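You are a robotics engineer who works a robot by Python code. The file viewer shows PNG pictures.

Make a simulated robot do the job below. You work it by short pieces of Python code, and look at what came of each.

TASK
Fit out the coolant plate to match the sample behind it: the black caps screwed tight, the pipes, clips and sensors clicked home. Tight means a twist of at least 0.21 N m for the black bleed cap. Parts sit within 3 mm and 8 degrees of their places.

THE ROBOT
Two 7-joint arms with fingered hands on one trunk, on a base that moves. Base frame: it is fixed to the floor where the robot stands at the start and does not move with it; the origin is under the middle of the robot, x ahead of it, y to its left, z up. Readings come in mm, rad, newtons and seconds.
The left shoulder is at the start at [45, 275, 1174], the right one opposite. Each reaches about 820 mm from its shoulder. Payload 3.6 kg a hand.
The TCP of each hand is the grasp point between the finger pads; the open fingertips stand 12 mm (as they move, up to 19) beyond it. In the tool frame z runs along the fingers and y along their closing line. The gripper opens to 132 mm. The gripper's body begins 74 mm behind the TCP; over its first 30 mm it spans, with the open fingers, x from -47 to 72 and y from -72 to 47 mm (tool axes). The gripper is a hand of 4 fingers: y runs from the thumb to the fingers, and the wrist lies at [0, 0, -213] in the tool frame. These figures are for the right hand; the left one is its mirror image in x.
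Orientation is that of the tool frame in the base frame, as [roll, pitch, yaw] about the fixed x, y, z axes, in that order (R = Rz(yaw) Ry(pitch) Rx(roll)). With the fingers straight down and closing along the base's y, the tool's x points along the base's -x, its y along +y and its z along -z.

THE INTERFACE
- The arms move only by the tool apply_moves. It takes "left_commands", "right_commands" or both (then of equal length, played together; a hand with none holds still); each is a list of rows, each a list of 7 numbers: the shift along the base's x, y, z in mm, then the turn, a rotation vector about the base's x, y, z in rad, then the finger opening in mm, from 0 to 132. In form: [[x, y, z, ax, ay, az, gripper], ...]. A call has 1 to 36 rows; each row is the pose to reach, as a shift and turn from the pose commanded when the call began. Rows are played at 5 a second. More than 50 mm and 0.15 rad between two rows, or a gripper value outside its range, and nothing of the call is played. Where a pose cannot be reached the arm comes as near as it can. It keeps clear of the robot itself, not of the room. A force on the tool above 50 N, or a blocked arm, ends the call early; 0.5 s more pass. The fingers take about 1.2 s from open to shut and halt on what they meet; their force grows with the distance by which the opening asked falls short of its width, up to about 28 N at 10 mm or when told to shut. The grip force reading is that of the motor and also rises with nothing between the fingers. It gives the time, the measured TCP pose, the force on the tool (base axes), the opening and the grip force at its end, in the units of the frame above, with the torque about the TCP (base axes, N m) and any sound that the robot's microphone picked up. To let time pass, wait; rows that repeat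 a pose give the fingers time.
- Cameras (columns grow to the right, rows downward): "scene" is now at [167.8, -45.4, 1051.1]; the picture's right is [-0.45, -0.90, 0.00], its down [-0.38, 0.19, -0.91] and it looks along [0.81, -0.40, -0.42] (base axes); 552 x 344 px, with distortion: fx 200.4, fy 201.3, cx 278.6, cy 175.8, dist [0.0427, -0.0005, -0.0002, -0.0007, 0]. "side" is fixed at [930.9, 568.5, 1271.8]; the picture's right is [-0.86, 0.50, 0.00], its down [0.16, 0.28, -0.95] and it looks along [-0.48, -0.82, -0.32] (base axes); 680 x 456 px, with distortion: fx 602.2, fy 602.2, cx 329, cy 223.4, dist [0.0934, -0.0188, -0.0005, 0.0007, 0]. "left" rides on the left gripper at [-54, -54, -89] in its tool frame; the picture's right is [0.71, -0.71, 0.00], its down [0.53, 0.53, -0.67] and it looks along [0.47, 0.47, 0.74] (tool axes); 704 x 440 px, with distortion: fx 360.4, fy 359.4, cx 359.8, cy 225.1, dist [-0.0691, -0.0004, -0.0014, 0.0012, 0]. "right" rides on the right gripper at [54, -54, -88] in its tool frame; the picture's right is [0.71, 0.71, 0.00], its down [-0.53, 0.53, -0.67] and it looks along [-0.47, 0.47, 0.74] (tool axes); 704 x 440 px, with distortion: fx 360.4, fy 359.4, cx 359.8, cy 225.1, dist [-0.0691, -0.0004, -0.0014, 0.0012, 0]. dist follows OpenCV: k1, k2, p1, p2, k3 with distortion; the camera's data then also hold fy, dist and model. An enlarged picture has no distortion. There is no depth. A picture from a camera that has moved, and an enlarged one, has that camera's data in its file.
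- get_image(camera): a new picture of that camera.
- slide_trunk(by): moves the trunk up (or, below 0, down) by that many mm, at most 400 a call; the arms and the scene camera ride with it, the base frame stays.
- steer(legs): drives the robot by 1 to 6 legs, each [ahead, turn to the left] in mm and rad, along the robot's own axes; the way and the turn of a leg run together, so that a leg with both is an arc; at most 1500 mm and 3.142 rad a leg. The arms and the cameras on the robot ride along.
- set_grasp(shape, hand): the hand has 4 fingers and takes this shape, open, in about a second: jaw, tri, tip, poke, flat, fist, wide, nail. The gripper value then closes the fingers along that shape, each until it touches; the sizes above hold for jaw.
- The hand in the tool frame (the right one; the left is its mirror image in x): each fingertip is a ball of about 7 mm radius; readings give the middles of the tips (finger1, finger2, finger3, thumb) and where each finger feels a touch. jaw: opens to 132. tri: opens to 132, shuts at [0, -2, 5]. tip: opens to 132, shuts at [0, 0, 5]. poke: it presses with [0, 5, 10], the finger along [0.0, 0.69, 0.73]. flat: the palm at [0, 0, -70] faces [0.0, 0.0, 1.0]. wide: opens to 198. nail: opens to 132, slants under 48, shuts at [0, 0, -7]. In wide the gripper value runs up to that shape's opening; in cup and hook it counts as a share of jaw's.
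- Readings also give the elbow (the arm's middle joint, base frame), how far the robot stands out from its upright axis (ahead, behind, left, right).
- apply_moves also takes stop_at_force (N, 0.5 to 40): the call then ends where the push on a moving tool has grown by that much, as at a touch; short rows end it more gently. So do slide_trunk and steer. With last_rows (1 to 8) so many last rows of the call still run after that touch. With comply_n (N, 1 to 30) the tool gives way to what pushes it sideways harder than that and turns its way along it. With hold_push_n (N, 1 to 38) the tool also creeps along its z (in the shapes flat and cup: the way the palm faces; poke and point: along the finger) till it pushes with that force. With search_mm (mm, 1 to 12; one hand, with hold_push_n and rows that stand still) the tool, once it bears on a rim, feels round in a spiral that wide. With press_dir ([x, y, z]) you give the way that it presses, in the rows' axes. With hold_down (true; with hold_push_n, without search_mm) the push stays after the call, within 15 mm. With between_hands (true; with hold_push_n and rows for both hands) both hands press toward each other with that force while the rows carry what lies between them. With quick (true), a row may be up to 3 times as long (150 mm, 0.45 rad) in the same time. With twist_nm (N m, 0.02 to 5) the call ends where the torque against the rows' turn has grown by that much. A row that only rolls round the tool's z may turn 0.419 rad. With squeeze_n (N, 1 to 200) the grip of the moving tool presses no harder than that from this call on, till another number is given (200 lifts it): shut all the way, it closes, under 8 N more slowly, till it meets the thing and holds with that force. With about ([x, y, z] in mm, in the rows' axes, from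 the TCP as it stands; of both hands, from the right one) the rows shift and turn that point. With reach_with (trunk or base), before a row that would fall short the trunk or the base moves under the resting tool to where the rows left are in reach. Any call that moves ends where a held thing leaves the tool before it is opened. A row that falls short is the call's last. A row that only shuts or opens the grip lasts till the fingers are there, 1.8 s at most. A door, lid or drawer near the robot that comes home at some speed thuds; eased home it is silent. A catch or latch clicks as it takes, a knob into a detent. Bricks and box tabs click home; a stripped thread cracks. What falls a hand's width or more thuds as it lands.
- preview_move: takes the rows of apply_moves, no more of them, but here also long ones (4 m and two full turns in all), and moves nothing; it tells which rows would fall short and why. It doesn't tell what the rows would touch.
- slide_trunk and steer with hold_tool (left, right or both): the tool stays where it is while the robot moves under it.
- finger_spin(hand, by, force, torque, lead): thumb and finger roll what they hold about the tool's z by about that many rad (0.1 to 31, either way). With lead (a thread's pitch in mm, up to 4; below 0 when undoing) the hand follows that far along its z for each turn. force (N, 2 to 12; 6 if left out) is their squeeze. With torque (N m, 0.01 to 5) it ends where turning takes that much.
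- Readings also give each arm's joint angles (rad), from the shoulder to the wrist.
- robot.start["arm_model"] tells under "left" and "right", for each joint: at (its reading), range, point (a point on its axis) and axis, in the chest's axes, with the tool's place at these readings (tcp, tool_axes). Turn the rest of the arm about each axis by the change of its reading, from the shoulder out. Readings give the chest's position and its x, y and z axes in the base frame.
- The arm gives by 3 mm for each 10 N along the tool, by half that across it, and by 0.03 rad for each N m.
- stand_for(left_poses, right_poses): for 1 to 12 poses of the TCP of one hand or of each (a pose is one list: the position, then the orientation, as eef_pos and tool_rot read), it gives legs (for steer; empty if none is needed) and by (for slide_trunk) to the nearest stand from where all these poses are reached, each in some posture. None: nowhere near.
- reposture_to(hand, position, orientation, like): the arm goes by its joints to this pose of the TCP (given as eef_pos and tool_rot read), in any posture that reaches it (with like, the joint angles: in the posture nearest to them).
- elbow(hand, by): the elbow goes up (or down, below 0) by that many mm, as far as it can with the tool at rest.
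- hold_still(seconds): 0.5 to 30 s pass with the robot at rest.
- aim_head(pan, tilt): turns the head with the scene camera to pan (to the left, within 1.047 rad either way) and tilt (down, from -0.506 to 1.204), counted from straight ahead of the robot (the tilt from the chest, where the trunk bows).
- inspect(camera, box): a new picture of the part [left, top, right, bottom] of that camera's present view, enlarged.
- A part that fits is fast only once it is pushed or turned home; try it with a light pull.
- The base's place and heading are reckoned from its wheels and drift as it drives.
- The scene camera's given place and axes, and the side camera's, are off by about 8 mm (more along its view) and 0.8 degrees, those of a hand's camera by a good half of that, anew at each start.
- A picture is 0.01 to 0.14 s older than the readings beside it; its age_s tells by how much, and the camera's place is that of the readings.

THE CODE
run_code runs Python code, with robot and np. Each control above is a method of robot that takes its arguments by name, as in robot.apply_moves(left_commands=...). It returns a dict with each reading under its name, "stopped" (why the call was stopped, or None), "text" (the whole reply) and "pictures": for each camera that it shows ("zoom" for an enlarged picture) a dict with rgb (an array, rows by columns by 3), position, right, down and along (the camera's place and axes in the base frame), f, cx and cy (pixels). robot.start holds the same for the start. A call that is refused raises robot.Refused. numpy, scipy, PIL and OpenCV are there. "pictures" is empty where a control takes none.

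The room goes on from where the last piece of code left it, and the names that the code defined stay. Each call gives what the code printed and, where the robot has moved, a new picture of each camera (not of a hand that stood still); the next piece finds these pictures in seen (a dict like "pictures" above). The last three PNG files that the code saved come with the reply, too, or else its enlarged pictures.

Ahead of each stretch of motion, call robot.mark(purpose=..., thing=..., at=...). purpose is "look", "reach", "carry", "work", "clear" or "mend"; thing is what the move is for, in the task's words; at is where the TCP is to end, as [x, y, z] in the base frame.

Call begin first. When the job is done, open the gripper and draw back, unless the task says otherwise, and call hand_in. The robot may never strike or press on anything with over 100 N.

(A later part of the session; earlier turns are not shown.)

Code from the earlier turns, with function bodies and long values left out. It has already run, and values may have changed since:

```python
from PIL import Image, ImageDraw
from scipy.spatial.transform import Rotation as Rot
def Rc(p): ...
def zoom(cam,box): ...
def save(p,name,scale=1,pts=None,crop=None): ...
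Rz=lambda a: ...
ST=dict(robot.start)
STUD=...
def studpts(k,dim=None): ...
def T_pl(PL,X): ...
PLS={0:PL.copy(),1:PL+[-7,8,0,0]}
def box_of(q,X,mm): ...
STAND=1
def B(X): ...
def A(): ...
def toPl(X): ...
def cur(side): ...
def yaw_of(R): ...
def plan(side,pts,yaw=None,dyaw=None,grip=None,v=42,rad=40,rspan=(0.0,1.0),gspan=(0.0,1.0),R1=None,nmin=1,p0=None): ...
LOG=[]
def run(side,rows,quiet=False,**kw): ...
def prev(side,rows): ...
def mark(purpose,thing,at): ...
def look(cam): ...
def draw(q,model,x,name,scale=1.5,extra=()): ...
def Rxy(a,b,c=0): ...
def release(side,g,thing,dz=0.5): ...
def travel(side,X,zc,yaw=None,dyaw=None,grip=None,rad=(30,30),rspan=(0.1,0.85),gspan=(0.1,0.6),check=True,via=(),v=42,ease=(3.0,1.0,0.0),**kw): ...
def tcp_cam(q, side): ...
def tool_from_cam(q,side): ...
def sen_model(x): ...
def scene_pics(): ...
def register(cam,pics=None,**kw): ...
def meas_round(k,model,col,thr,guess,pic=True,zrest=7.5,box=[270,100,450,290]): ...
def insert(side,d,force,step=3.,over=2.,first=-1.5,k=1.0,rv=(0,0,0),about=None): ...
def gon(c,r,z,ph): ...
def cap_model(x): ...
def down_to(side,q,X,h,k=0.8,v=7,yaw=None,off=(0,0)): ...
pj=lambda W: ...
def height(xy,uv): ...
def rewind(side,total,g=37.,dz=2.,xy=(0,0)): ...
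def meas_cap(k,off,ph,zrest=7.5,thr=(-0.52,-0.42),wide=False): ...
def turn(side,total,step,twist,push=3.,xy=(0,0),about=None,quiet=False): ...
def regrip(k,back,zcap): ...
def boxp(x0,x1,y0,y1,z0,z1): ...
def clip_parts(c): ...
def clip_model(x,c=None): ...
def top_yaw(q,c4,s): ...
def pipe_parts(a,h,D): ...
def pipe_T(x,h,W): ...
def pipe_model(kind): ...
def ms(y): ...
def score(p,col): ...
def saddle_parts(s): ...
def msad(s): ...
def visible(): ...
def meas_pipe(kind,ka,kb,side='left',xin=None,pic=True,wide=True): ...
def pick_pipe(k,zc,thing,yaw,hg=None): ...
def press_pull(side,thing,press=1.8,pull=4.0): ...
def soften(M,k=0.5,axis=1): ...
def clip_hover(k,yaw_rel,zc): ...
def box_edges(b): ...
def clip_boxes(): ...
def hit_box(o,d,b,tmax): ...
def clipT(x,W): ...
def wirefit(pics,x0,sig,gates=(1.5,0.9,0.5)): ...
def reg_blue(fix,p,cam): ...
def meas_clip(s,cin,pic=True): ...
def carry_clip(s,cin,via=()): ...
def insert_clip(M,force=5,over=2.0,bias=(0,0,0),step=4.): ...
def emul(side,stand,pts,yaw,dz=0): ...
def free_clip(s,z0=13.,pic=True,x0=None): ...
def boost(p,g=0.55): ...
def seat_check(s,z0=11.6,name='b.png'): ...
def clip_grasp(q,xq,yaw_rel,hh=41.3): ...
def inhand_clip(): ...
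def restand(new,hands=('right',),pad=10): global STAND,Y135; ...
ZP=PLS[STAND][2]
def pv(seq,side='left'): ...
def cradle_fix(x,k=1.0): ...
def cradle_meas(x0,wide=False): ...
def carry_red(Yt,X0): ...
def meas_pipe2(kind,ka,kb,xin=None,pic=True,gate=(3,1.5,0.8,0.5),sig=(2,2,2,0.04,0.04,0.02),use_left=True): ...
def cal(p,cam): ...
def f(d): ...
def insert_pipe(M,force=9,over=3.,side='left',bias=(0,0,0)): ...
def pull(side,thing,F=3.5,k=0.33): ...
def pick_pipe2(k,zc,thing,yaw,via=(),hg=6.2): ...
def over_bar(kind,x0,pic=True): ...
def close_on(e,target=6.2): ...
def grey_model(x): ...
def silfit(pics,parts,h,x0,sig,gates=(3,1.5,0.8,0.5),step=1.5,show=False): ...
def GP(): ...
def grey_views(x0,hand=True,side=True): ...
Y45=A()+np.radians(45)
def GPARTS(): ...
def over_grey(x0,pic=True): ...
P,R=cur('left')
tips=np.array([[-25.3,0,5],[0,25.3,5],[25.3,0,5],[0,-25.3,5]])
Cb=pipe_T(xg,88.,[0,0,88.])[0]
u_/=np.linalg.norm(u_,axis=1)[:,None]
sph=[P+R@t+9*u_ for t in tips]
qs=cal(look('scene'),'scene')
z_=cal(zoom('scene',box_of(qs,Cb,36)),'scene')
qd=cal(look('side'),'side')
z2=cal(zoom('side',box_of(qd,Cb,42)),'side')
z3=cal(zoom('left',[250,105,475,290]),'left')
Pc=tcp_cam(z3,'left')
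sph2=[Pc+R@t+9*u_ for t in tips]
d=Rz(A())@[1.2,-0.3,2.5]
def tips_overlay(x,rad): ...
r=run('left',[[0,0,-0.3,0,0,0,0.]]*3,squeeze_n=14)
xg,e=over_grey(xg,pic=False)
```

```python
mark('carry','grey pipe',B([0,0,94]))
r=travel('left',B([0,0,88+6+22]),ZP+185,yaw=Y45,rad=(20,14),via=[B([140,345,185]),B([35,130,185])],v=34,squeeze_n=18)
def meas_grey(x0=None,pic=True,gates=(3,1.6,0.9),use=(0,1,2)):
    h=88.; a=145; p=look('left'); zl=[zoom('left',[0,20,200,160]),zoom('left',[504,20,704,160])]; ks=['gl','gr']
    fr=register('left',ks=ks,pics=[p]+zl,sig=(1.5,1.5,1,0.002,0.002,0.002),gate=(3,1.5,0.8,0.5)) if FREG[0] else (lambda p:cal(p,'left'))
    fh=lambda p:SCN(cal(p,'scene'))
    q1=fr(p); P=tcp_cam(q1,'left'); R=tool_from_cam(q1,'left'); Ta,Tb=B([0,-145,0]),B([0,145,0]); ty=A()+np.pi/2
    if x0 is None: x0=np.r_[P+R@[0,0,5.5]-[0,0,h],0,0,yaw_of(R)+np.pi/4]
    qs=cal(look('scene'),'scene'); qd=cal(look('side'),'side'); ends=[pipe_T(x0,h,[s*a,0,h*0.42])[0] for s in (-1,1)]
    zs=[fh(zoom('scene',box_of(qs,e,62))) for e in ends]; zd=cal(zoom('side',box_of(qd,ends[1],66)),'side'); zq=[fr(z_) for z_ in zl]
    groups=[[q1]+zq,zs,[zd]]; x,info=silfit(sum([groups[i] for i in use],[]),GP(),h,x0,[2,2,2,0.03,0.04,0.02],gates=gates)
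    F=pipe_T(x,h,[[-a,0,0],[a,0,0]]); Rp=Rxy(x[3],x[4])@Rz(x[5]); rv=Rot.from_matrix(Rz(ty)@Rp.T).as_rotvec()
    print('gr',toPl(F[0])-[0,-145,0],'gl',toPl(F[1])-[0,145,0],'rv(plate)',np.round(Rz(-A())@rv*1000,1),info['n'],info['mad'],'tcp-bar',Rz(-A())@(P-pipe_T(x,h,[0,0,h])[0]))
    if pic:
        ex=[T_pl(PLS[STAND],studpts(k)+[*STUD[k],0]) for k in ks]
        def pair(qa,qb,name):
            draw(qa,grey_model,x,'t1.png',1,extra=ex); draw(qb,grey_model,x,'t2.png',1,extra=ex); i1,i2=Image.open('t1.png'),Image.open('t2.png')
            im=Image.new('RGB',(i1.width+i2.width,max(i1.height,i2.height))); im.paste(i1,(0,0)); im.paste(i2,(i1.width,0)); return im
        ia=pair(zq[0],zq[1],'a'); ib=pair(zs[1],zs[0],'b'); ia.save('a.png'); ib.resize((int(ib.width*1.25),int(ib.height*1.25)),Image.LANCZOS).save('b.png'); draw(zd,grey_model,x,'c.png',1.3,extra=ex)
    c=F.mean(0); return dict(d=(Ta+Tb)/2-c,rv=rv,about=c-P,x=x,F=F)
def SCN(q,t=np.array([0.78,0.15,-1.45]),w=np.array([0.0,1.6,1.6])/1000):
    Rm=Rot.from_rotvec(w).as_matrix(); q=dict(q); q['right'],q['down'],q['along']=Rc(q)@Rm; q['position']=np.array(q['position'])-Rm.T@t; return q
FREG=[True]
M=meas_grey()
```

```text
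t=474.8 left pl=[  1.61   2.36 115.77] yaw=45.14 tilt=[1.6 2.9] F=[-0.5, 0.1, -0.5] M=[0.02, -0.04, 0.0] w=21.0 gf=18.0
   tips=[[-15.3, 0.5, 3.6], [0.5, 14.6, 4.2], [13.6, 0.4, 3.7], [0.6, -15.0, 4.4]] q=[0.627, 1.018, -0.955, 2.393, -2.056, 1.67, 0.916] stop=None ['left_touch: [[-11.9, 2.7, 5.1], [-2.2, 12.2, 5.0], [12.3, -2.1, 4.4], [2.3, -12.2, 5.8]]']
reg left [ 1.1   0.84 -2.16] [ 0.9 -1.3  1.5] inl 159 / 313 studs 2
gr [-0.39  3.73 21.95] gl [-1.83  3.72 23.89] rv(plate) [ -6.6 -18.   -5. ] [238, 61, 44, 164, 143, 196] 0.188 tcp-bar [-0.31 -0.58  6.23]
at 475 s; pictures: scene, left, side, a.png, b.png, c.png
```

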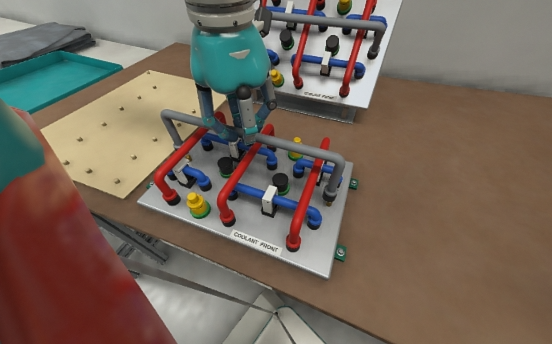

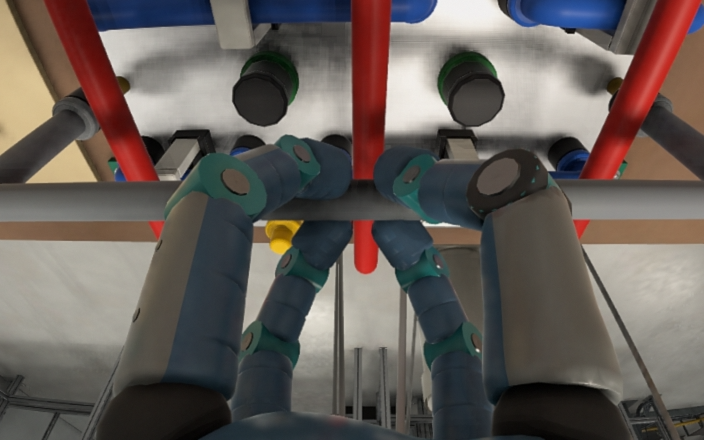

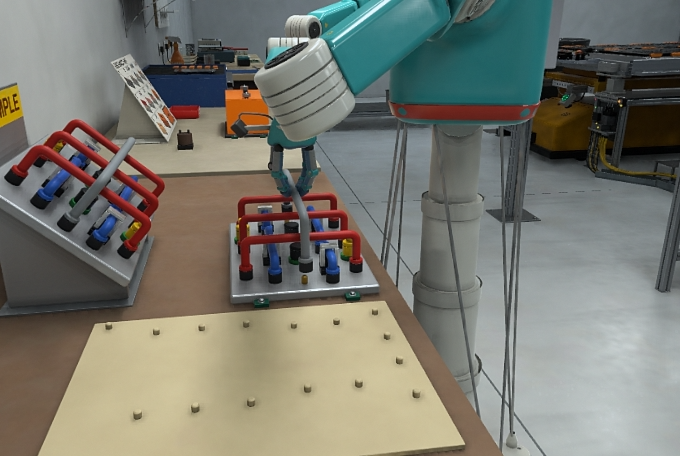

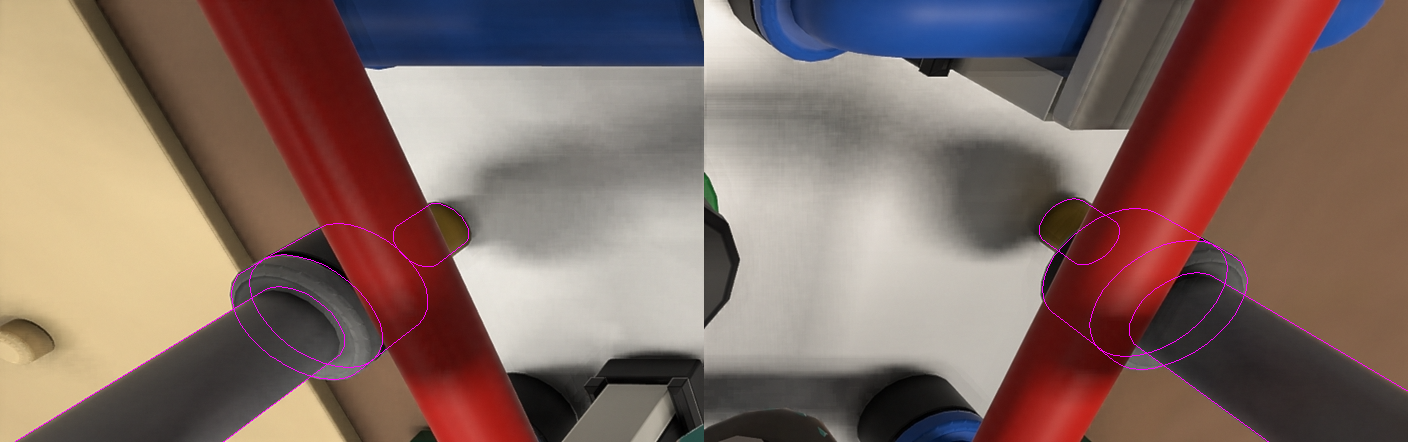

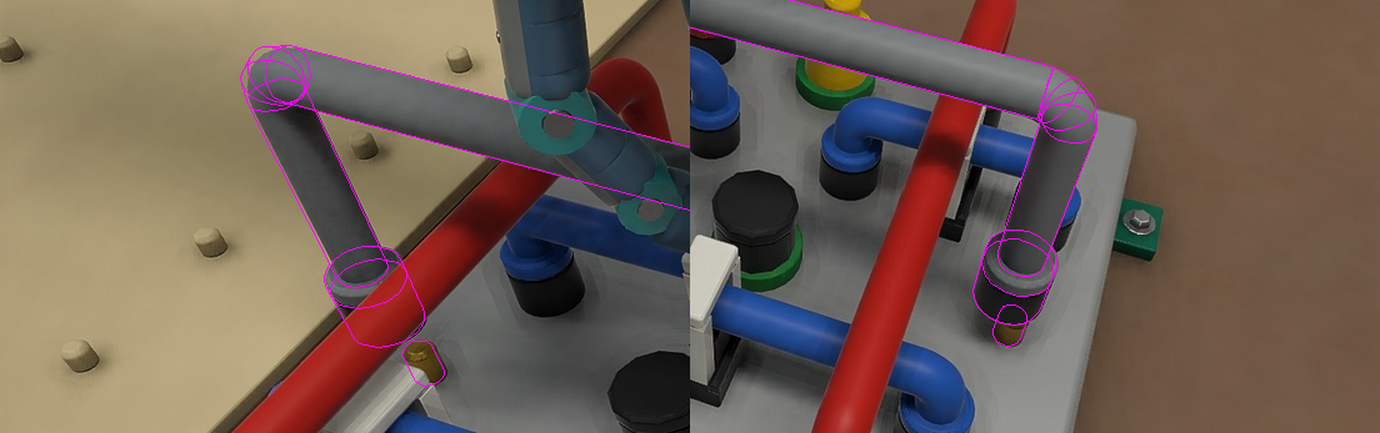

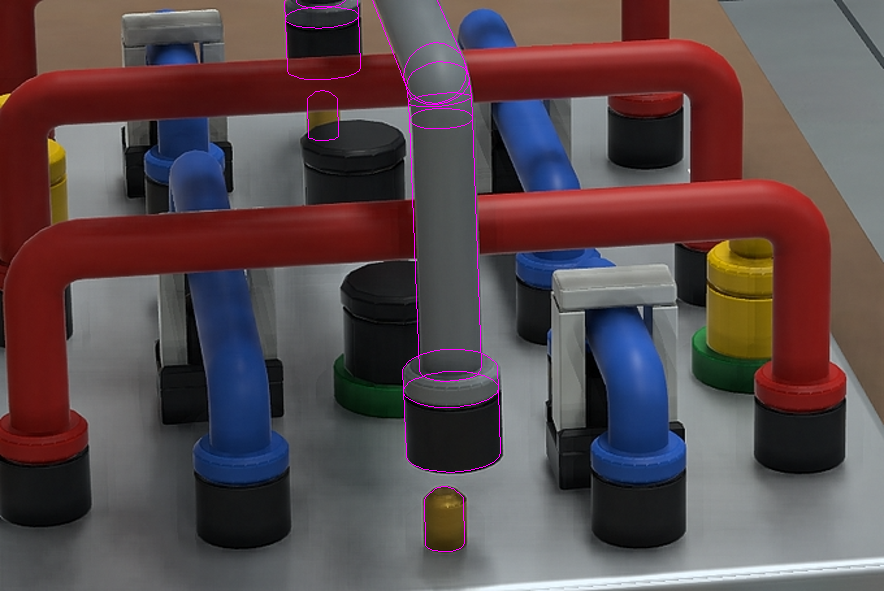

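```python
mark('work','grey pipe',cur('left')[0]+M['d']); r=insert_pipe(soften(M,0.75,axis=1),over=3.5)
FREG[0]=False
M=meas_grey(x0=np.r_[B([0,0,0.8]),0,0,A()+np.pi/2],use=(1,2))
```

```text
t=477.9 left pl=[-0.15 -0.81 93.57] yaw=44.79 tilt=[ -6.7 -13.8] F=[1.7, 4.0, 7.3] M=[0.02, 0.02, -0.02] w=21.2 gf=17.6
   tips=[[-15.3, 0.5, 3.6], [0.5, 14.6, 4.2], [13.6, 0.4, 3.7], [0.0, -14.2, 3.9]] q=[0.595, 0.988, -1.002, 2.36, -2.15, 1.641, 0.897] stop=None ['heard: snap', 'left_touch: [[-11.4, 1.9, 4.9], [-1.4, 12.4, 4.5], [11.3, -1.4, 5.6], [2.1, -13.0, 5.2]]']
gr [-0.48 -0.26  0.69] gl [ 0.4  -0.26  0.43] rv(plate) [ 0.9 -2.7  3. ] [163, 138, 172] 0.171 tcp-bar [ 0.3  -1.15  5.17]
at 478 s; pictures: scene, left, side, a.png, b.png, c.png
```

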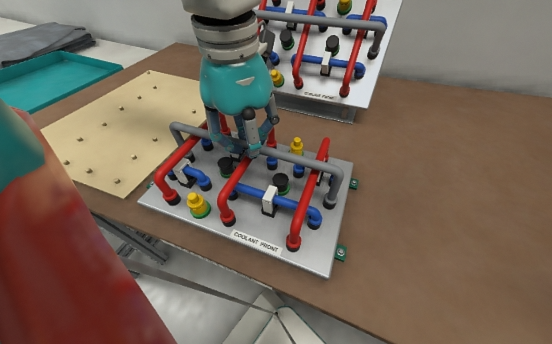

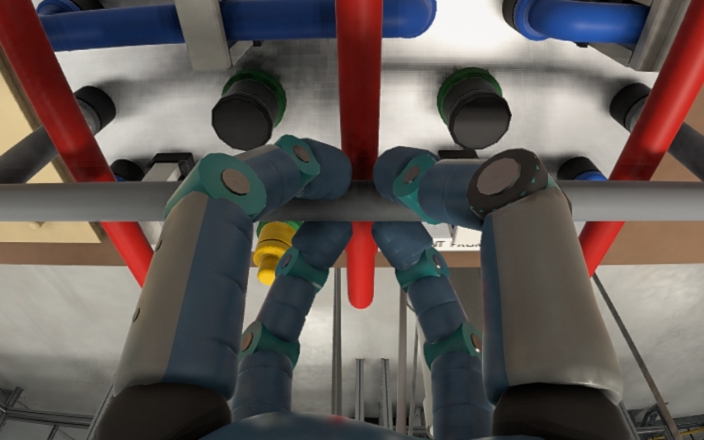

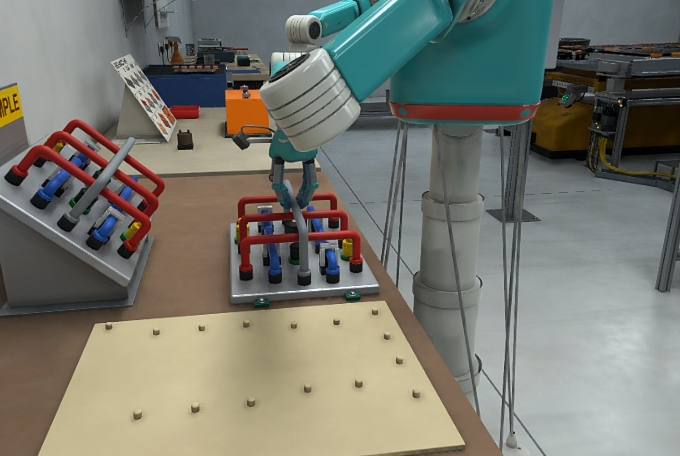

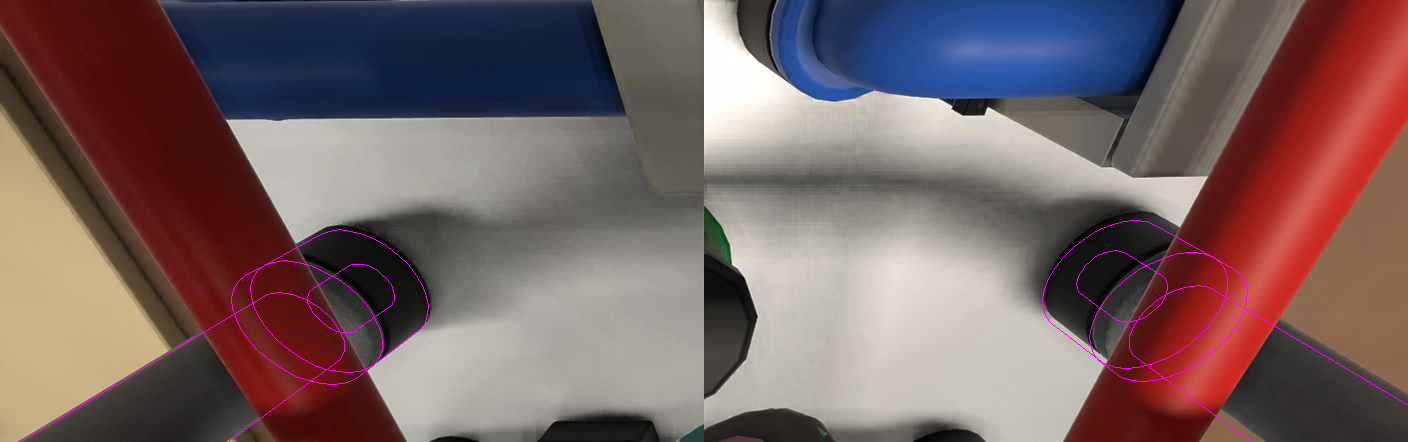

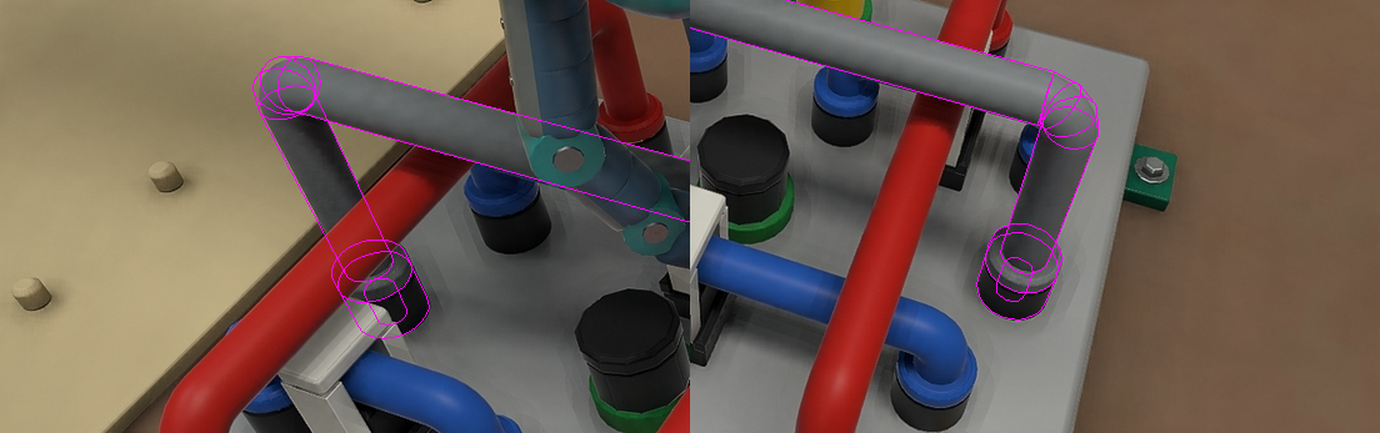

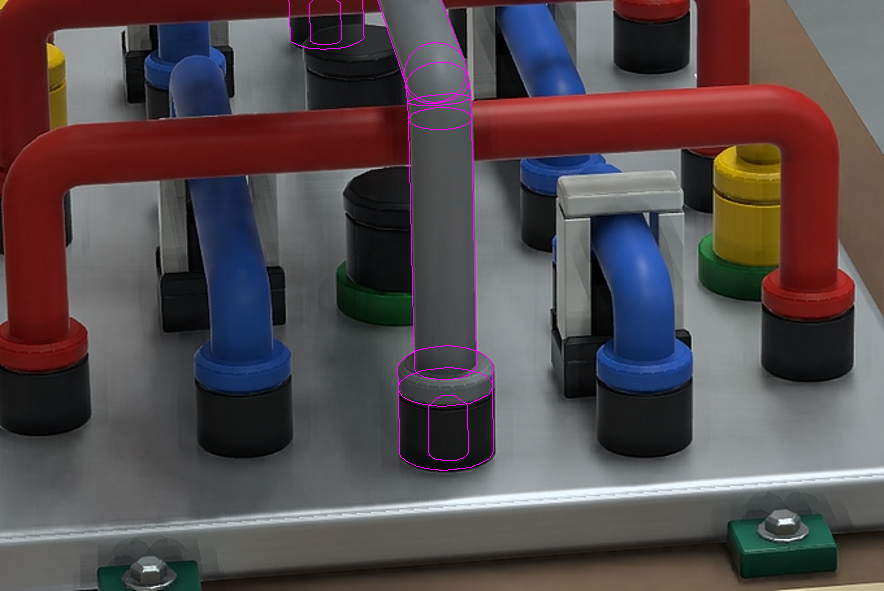

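```python
r=pull('left','grey pipe',F=4.5,k=0.36); M=meas_grey(x0=M['x'],use=(1,2))
```

```text
t=479.4 left pl=[ 0.44 -0.68 93.37] yaw=44.68 tilt=[ -8.4 -12.3] F=[-1.7, 1.5, 0.2] M=[0.03, 0.02, 0.01] w=20.8 gf=17.9
   tips=[[-13.8, -0.2, 4.0], [0.5, 14.6, 4.2], [13.6, 0.4, 3.7], [0.0, -14.2, 3.9]] q=[0.597, 0.99, -1.0, 2.361, -2.147, 1.639, 0.895] stop=None ['left_mean force: [-1.25, 1.18, 0.02]', 'left_touch: [[-11.9, 1.7, 4.7], [-1.8, 11.5, 4.6], [12.2, -2.4, 4.7], [1.7, -11.4, 5.0]]']
t=480.7 left pl=[ 0.48 -0.78 93.57] yaw=44.73 tilt=[ -4.1 -14.8] F=[-0.8, 2.4, -3.7] M=[0.01, 0.03, 0.01] w=20.8 gf=18.1
   tips=[[-14.9, 0.1, 4.3], [0.8, 14.1, 4.7], [13.6, 0.4, 3.7], [0.0, -14.2, 3.9]] q=[0.599, 0.986, -1.002, 2.361, -2.145, 1.644, 0.899] stop=None ['left_mean force: [0.42, 3.16, -3.08]', 'left_touch: [[-11.6, 2.2, 5.5], [-2.3, 11.6, 4.9], [11.7, -2.0, 3.6], [2.3, -11.7, 5.2]]']
gr [-0.47 -0.27  0.74] gl [ 0.43 -0.28  0.4 ] rv(plate) [ 1.2 -2.2  3.1] [163, 137, 172] 0.171 tcp-bar [-0.22 -0.28  6.63]
at 481 s; pictures: scene, side, a.png, b.png, c.png
```

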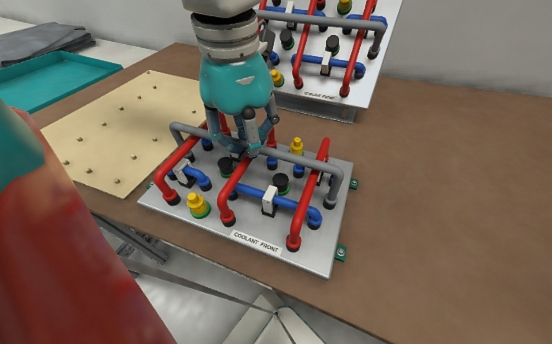

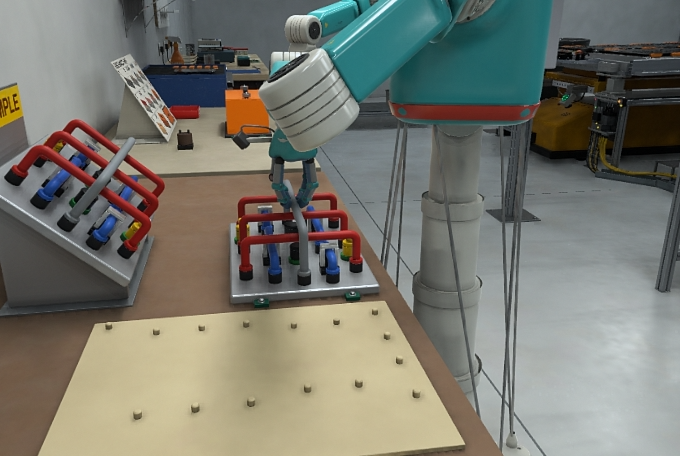

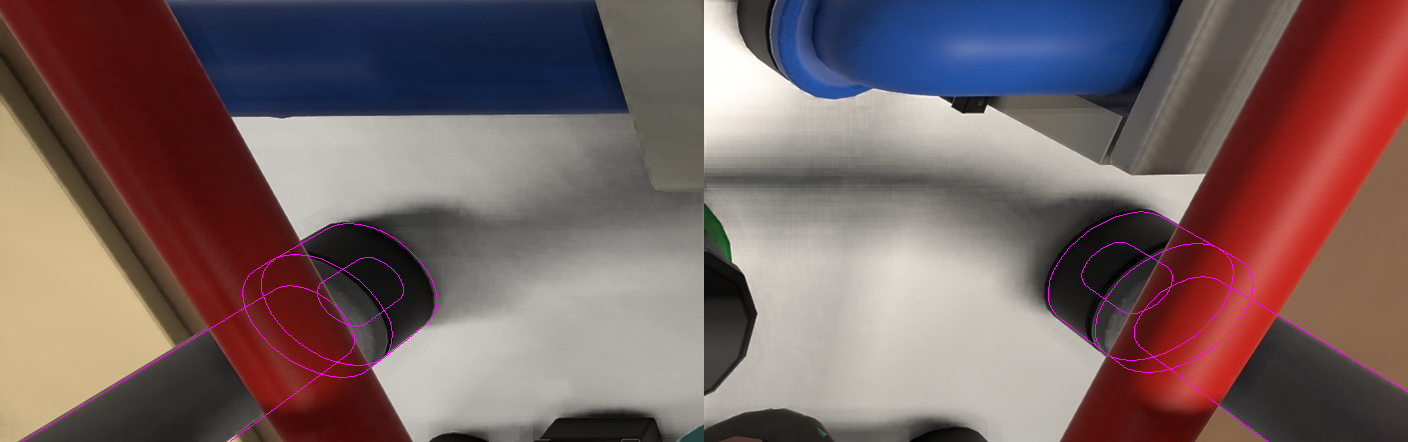

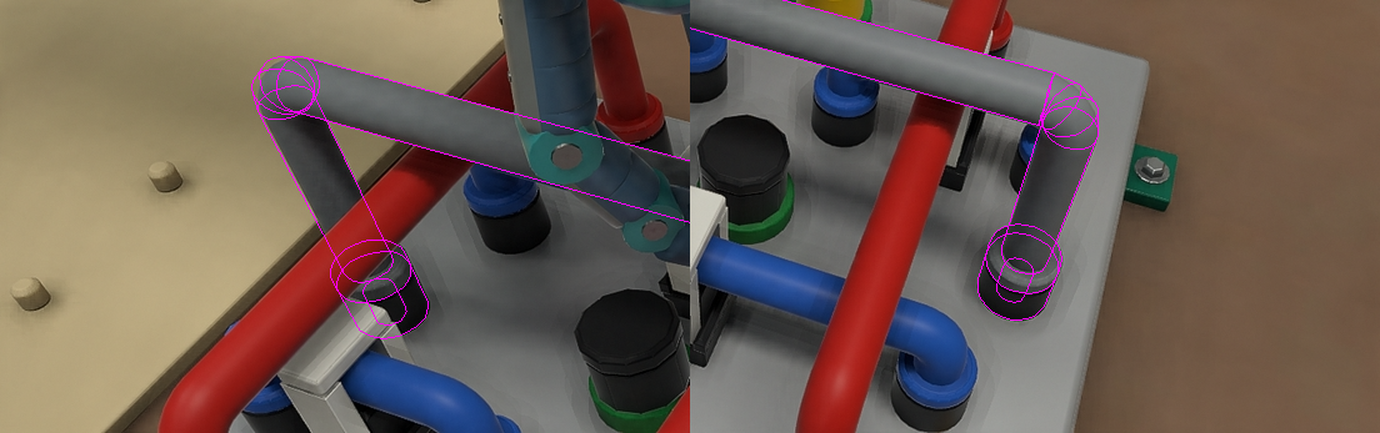

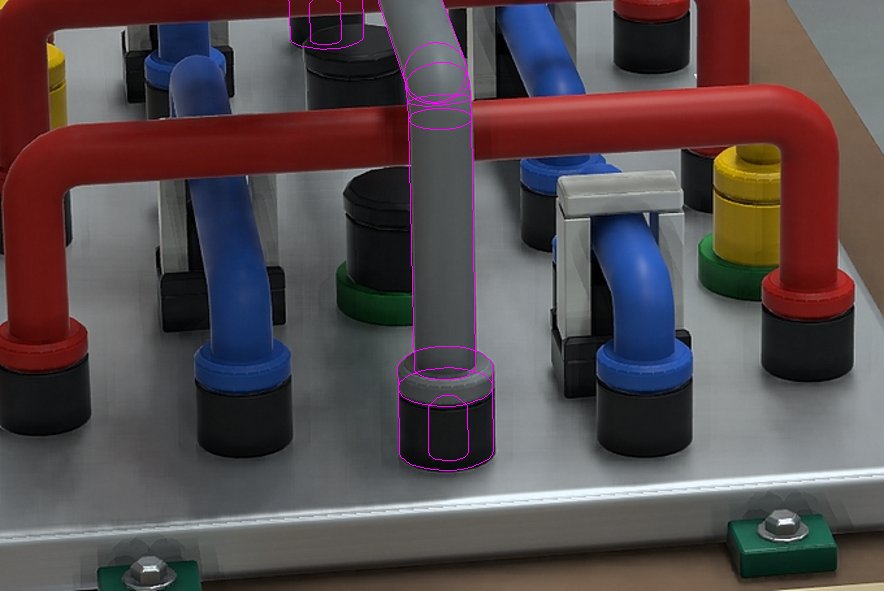

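```python
r=release('left',42,'grey pipe',dz=-0.8)
Xp=B([80,300,195]); mark('clear','grey pipe',Xp); P,R=cur('left')
rows=plan('left',[np.r_[P[:2],ZP+165],B([70,140,190]),Xp],yaw=A()+np.radians(70),grip=64,rad=[35,80],gspan=(0.2,0.7),rspan=(0.3,0.95))
if prev('left',rows): r=run('left',rows)
qs=cal(look('scene'),'scene')
save(zoom('scene',[125,100,375,290]),'a.png',2.0); save(zoom('scene',[222,0,412,125]),'b.png',2.0); save(zoom('side',[0,105,400,320]),'c.png',2.0)
```

```text
12 rows: every row is in reach
t=485.3 left pl=[ 79.46 300.88 195.17] yaw=69.78 tilt=[-4.   0.1] F=[0.1, -0.1, -0.1] M=[-0.03, 0.0, 0.0] w=62.7 gf=0.0
   tips=[[-37.7, 0.4, 6.1], [-0.3, 37.7, 6.0], [37.9, -0.2, 5.8], [-0.2, -37.6, 5.0]] q=[0.159, 2.152, -0.778, 2.089, -1.236, 0.817, 0.138] stop=None []
at 485 s; pictures: scene, left, side, a.png, b.png, c.png
```

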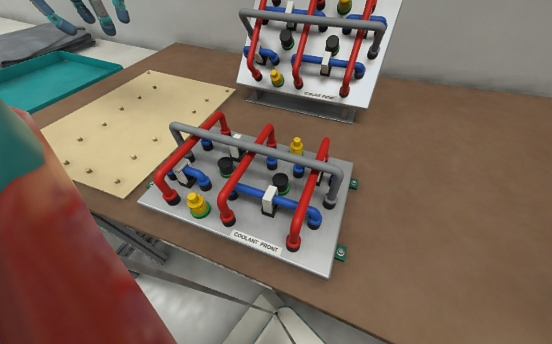

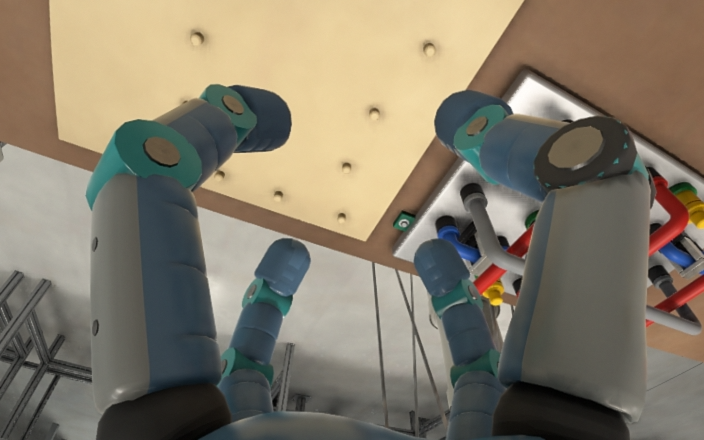

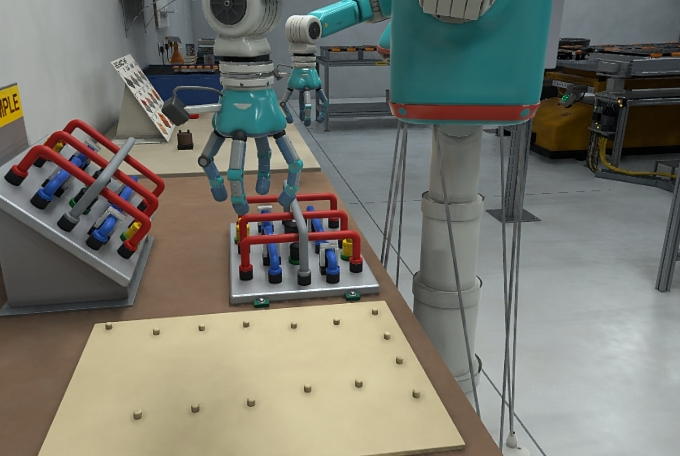

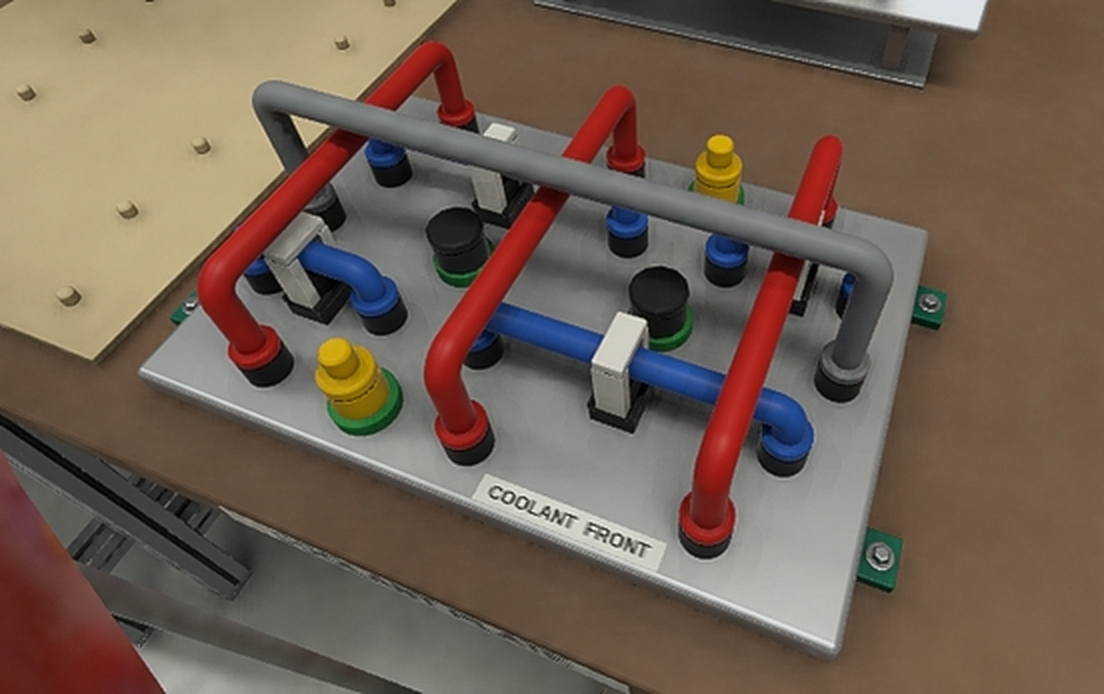

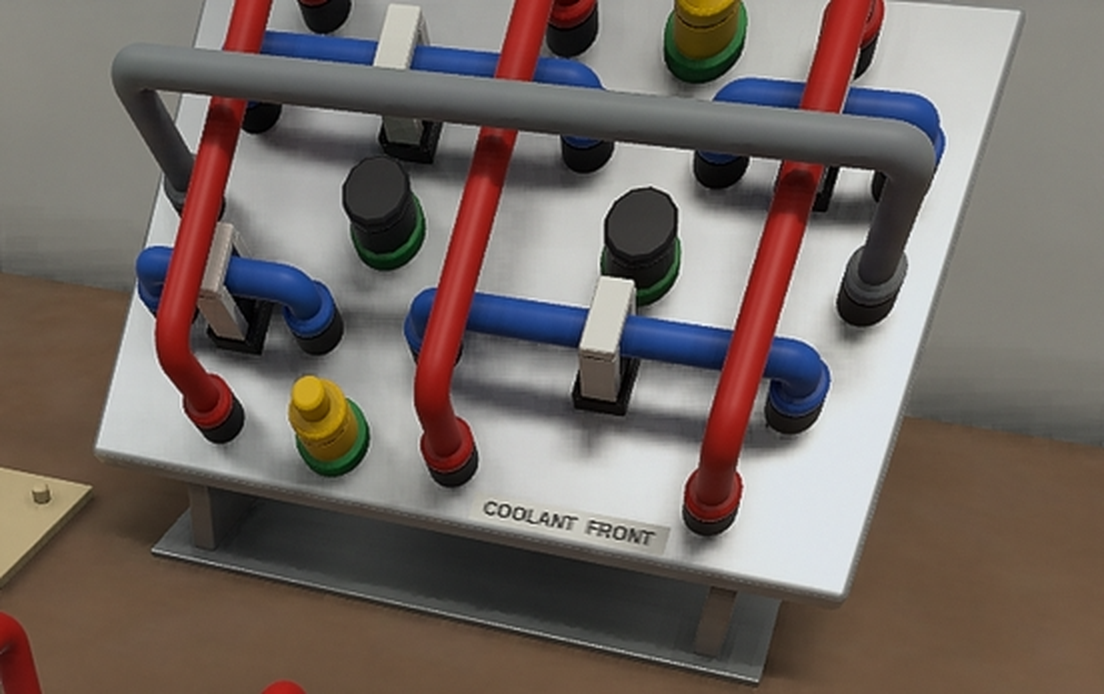

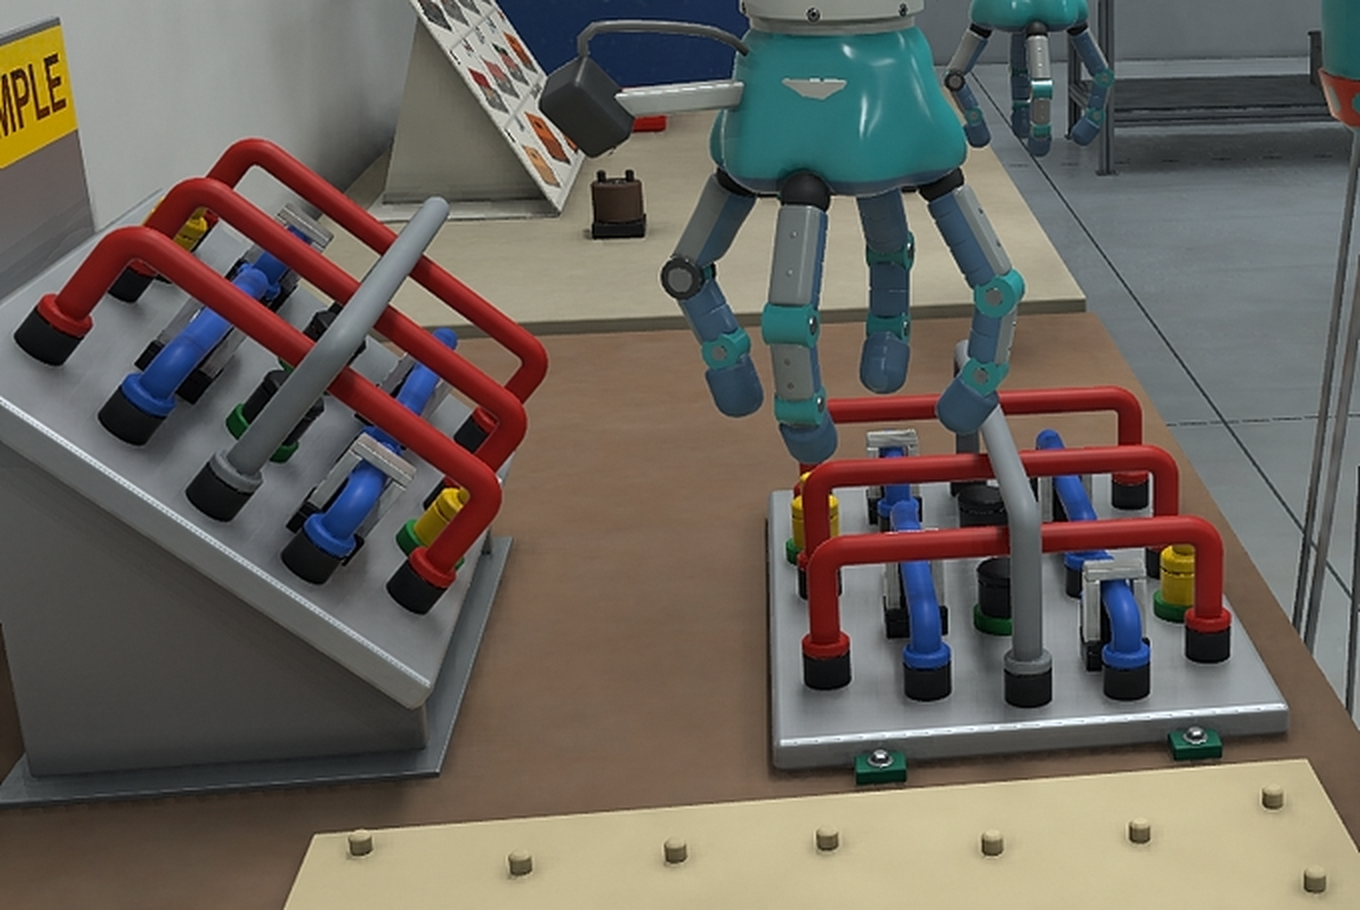

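```python
hs=[(r_['t'],l) for r_ in LOG for l in r_['text'].split('\n') if l.startswith('heard')]; print(len(hs),hs)
print(max(np.linalg.norm(r_[s+'_contact_force']) for r_ in LOG for s in ('left','right') if s+'_contact_force' in r_))
save(look('right'),'a.png'); save(look('scene'),'b.png',2); print(toPl(cur('left')[0]),toPl(cur('right')[0]),ST['left_width'],ST['right_width'])
```

```text
14 [(94.5, 'heard: snap'), (114.3, 'heard: snap'), (248.7, 'heard: snap'), (264.7, 'heard: snap'), (282.1, 'heard: snap'), (297.7, 'heard: snap'), (317.7, 'heard: snap'), (347.1, 'heard: snap'), (361.6, 'heard: snap'), (388.1, 'heard: snap'), (420.6, 'heard: snap'), (439.1, 'heard: snap'), (458.5, 'heard: snap'), (477.9, 'heard: snap')]
11.412712210513327
[ 79.46 300.88 195.17] [ -86.   -537.98  146.77] 62.7 61.1
at 485 s; pictures: a.png, b.png
```

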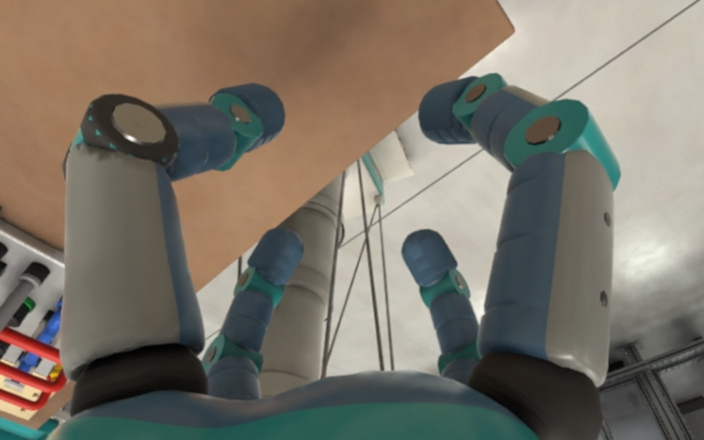

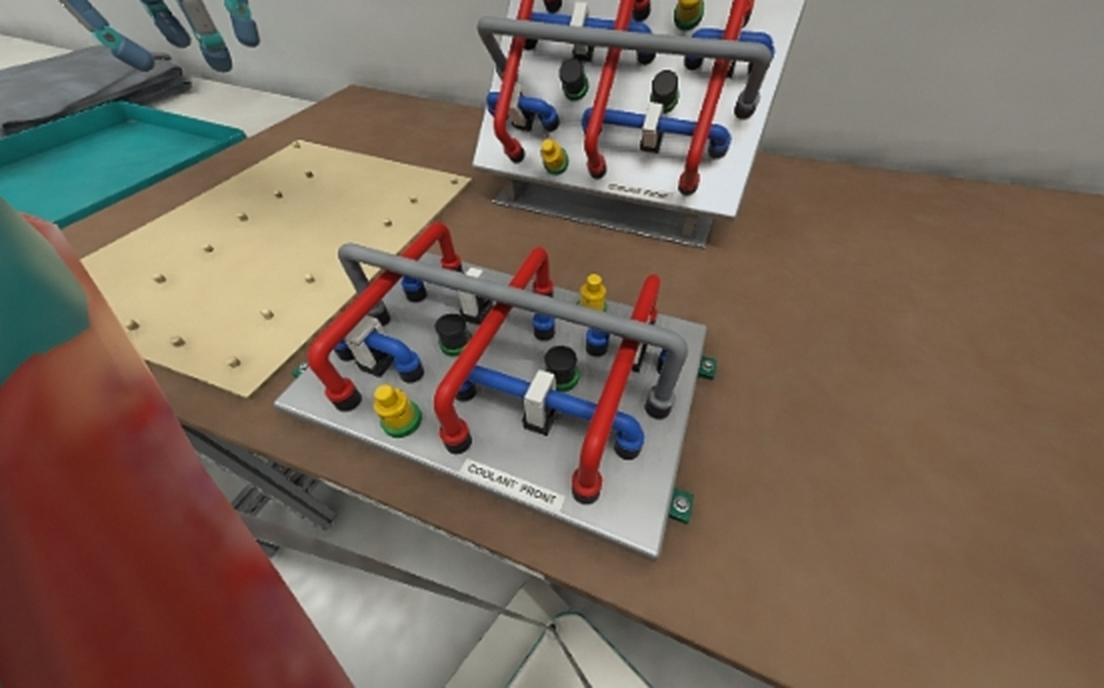

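Request:
hand_in()

```text
Handed in.
```

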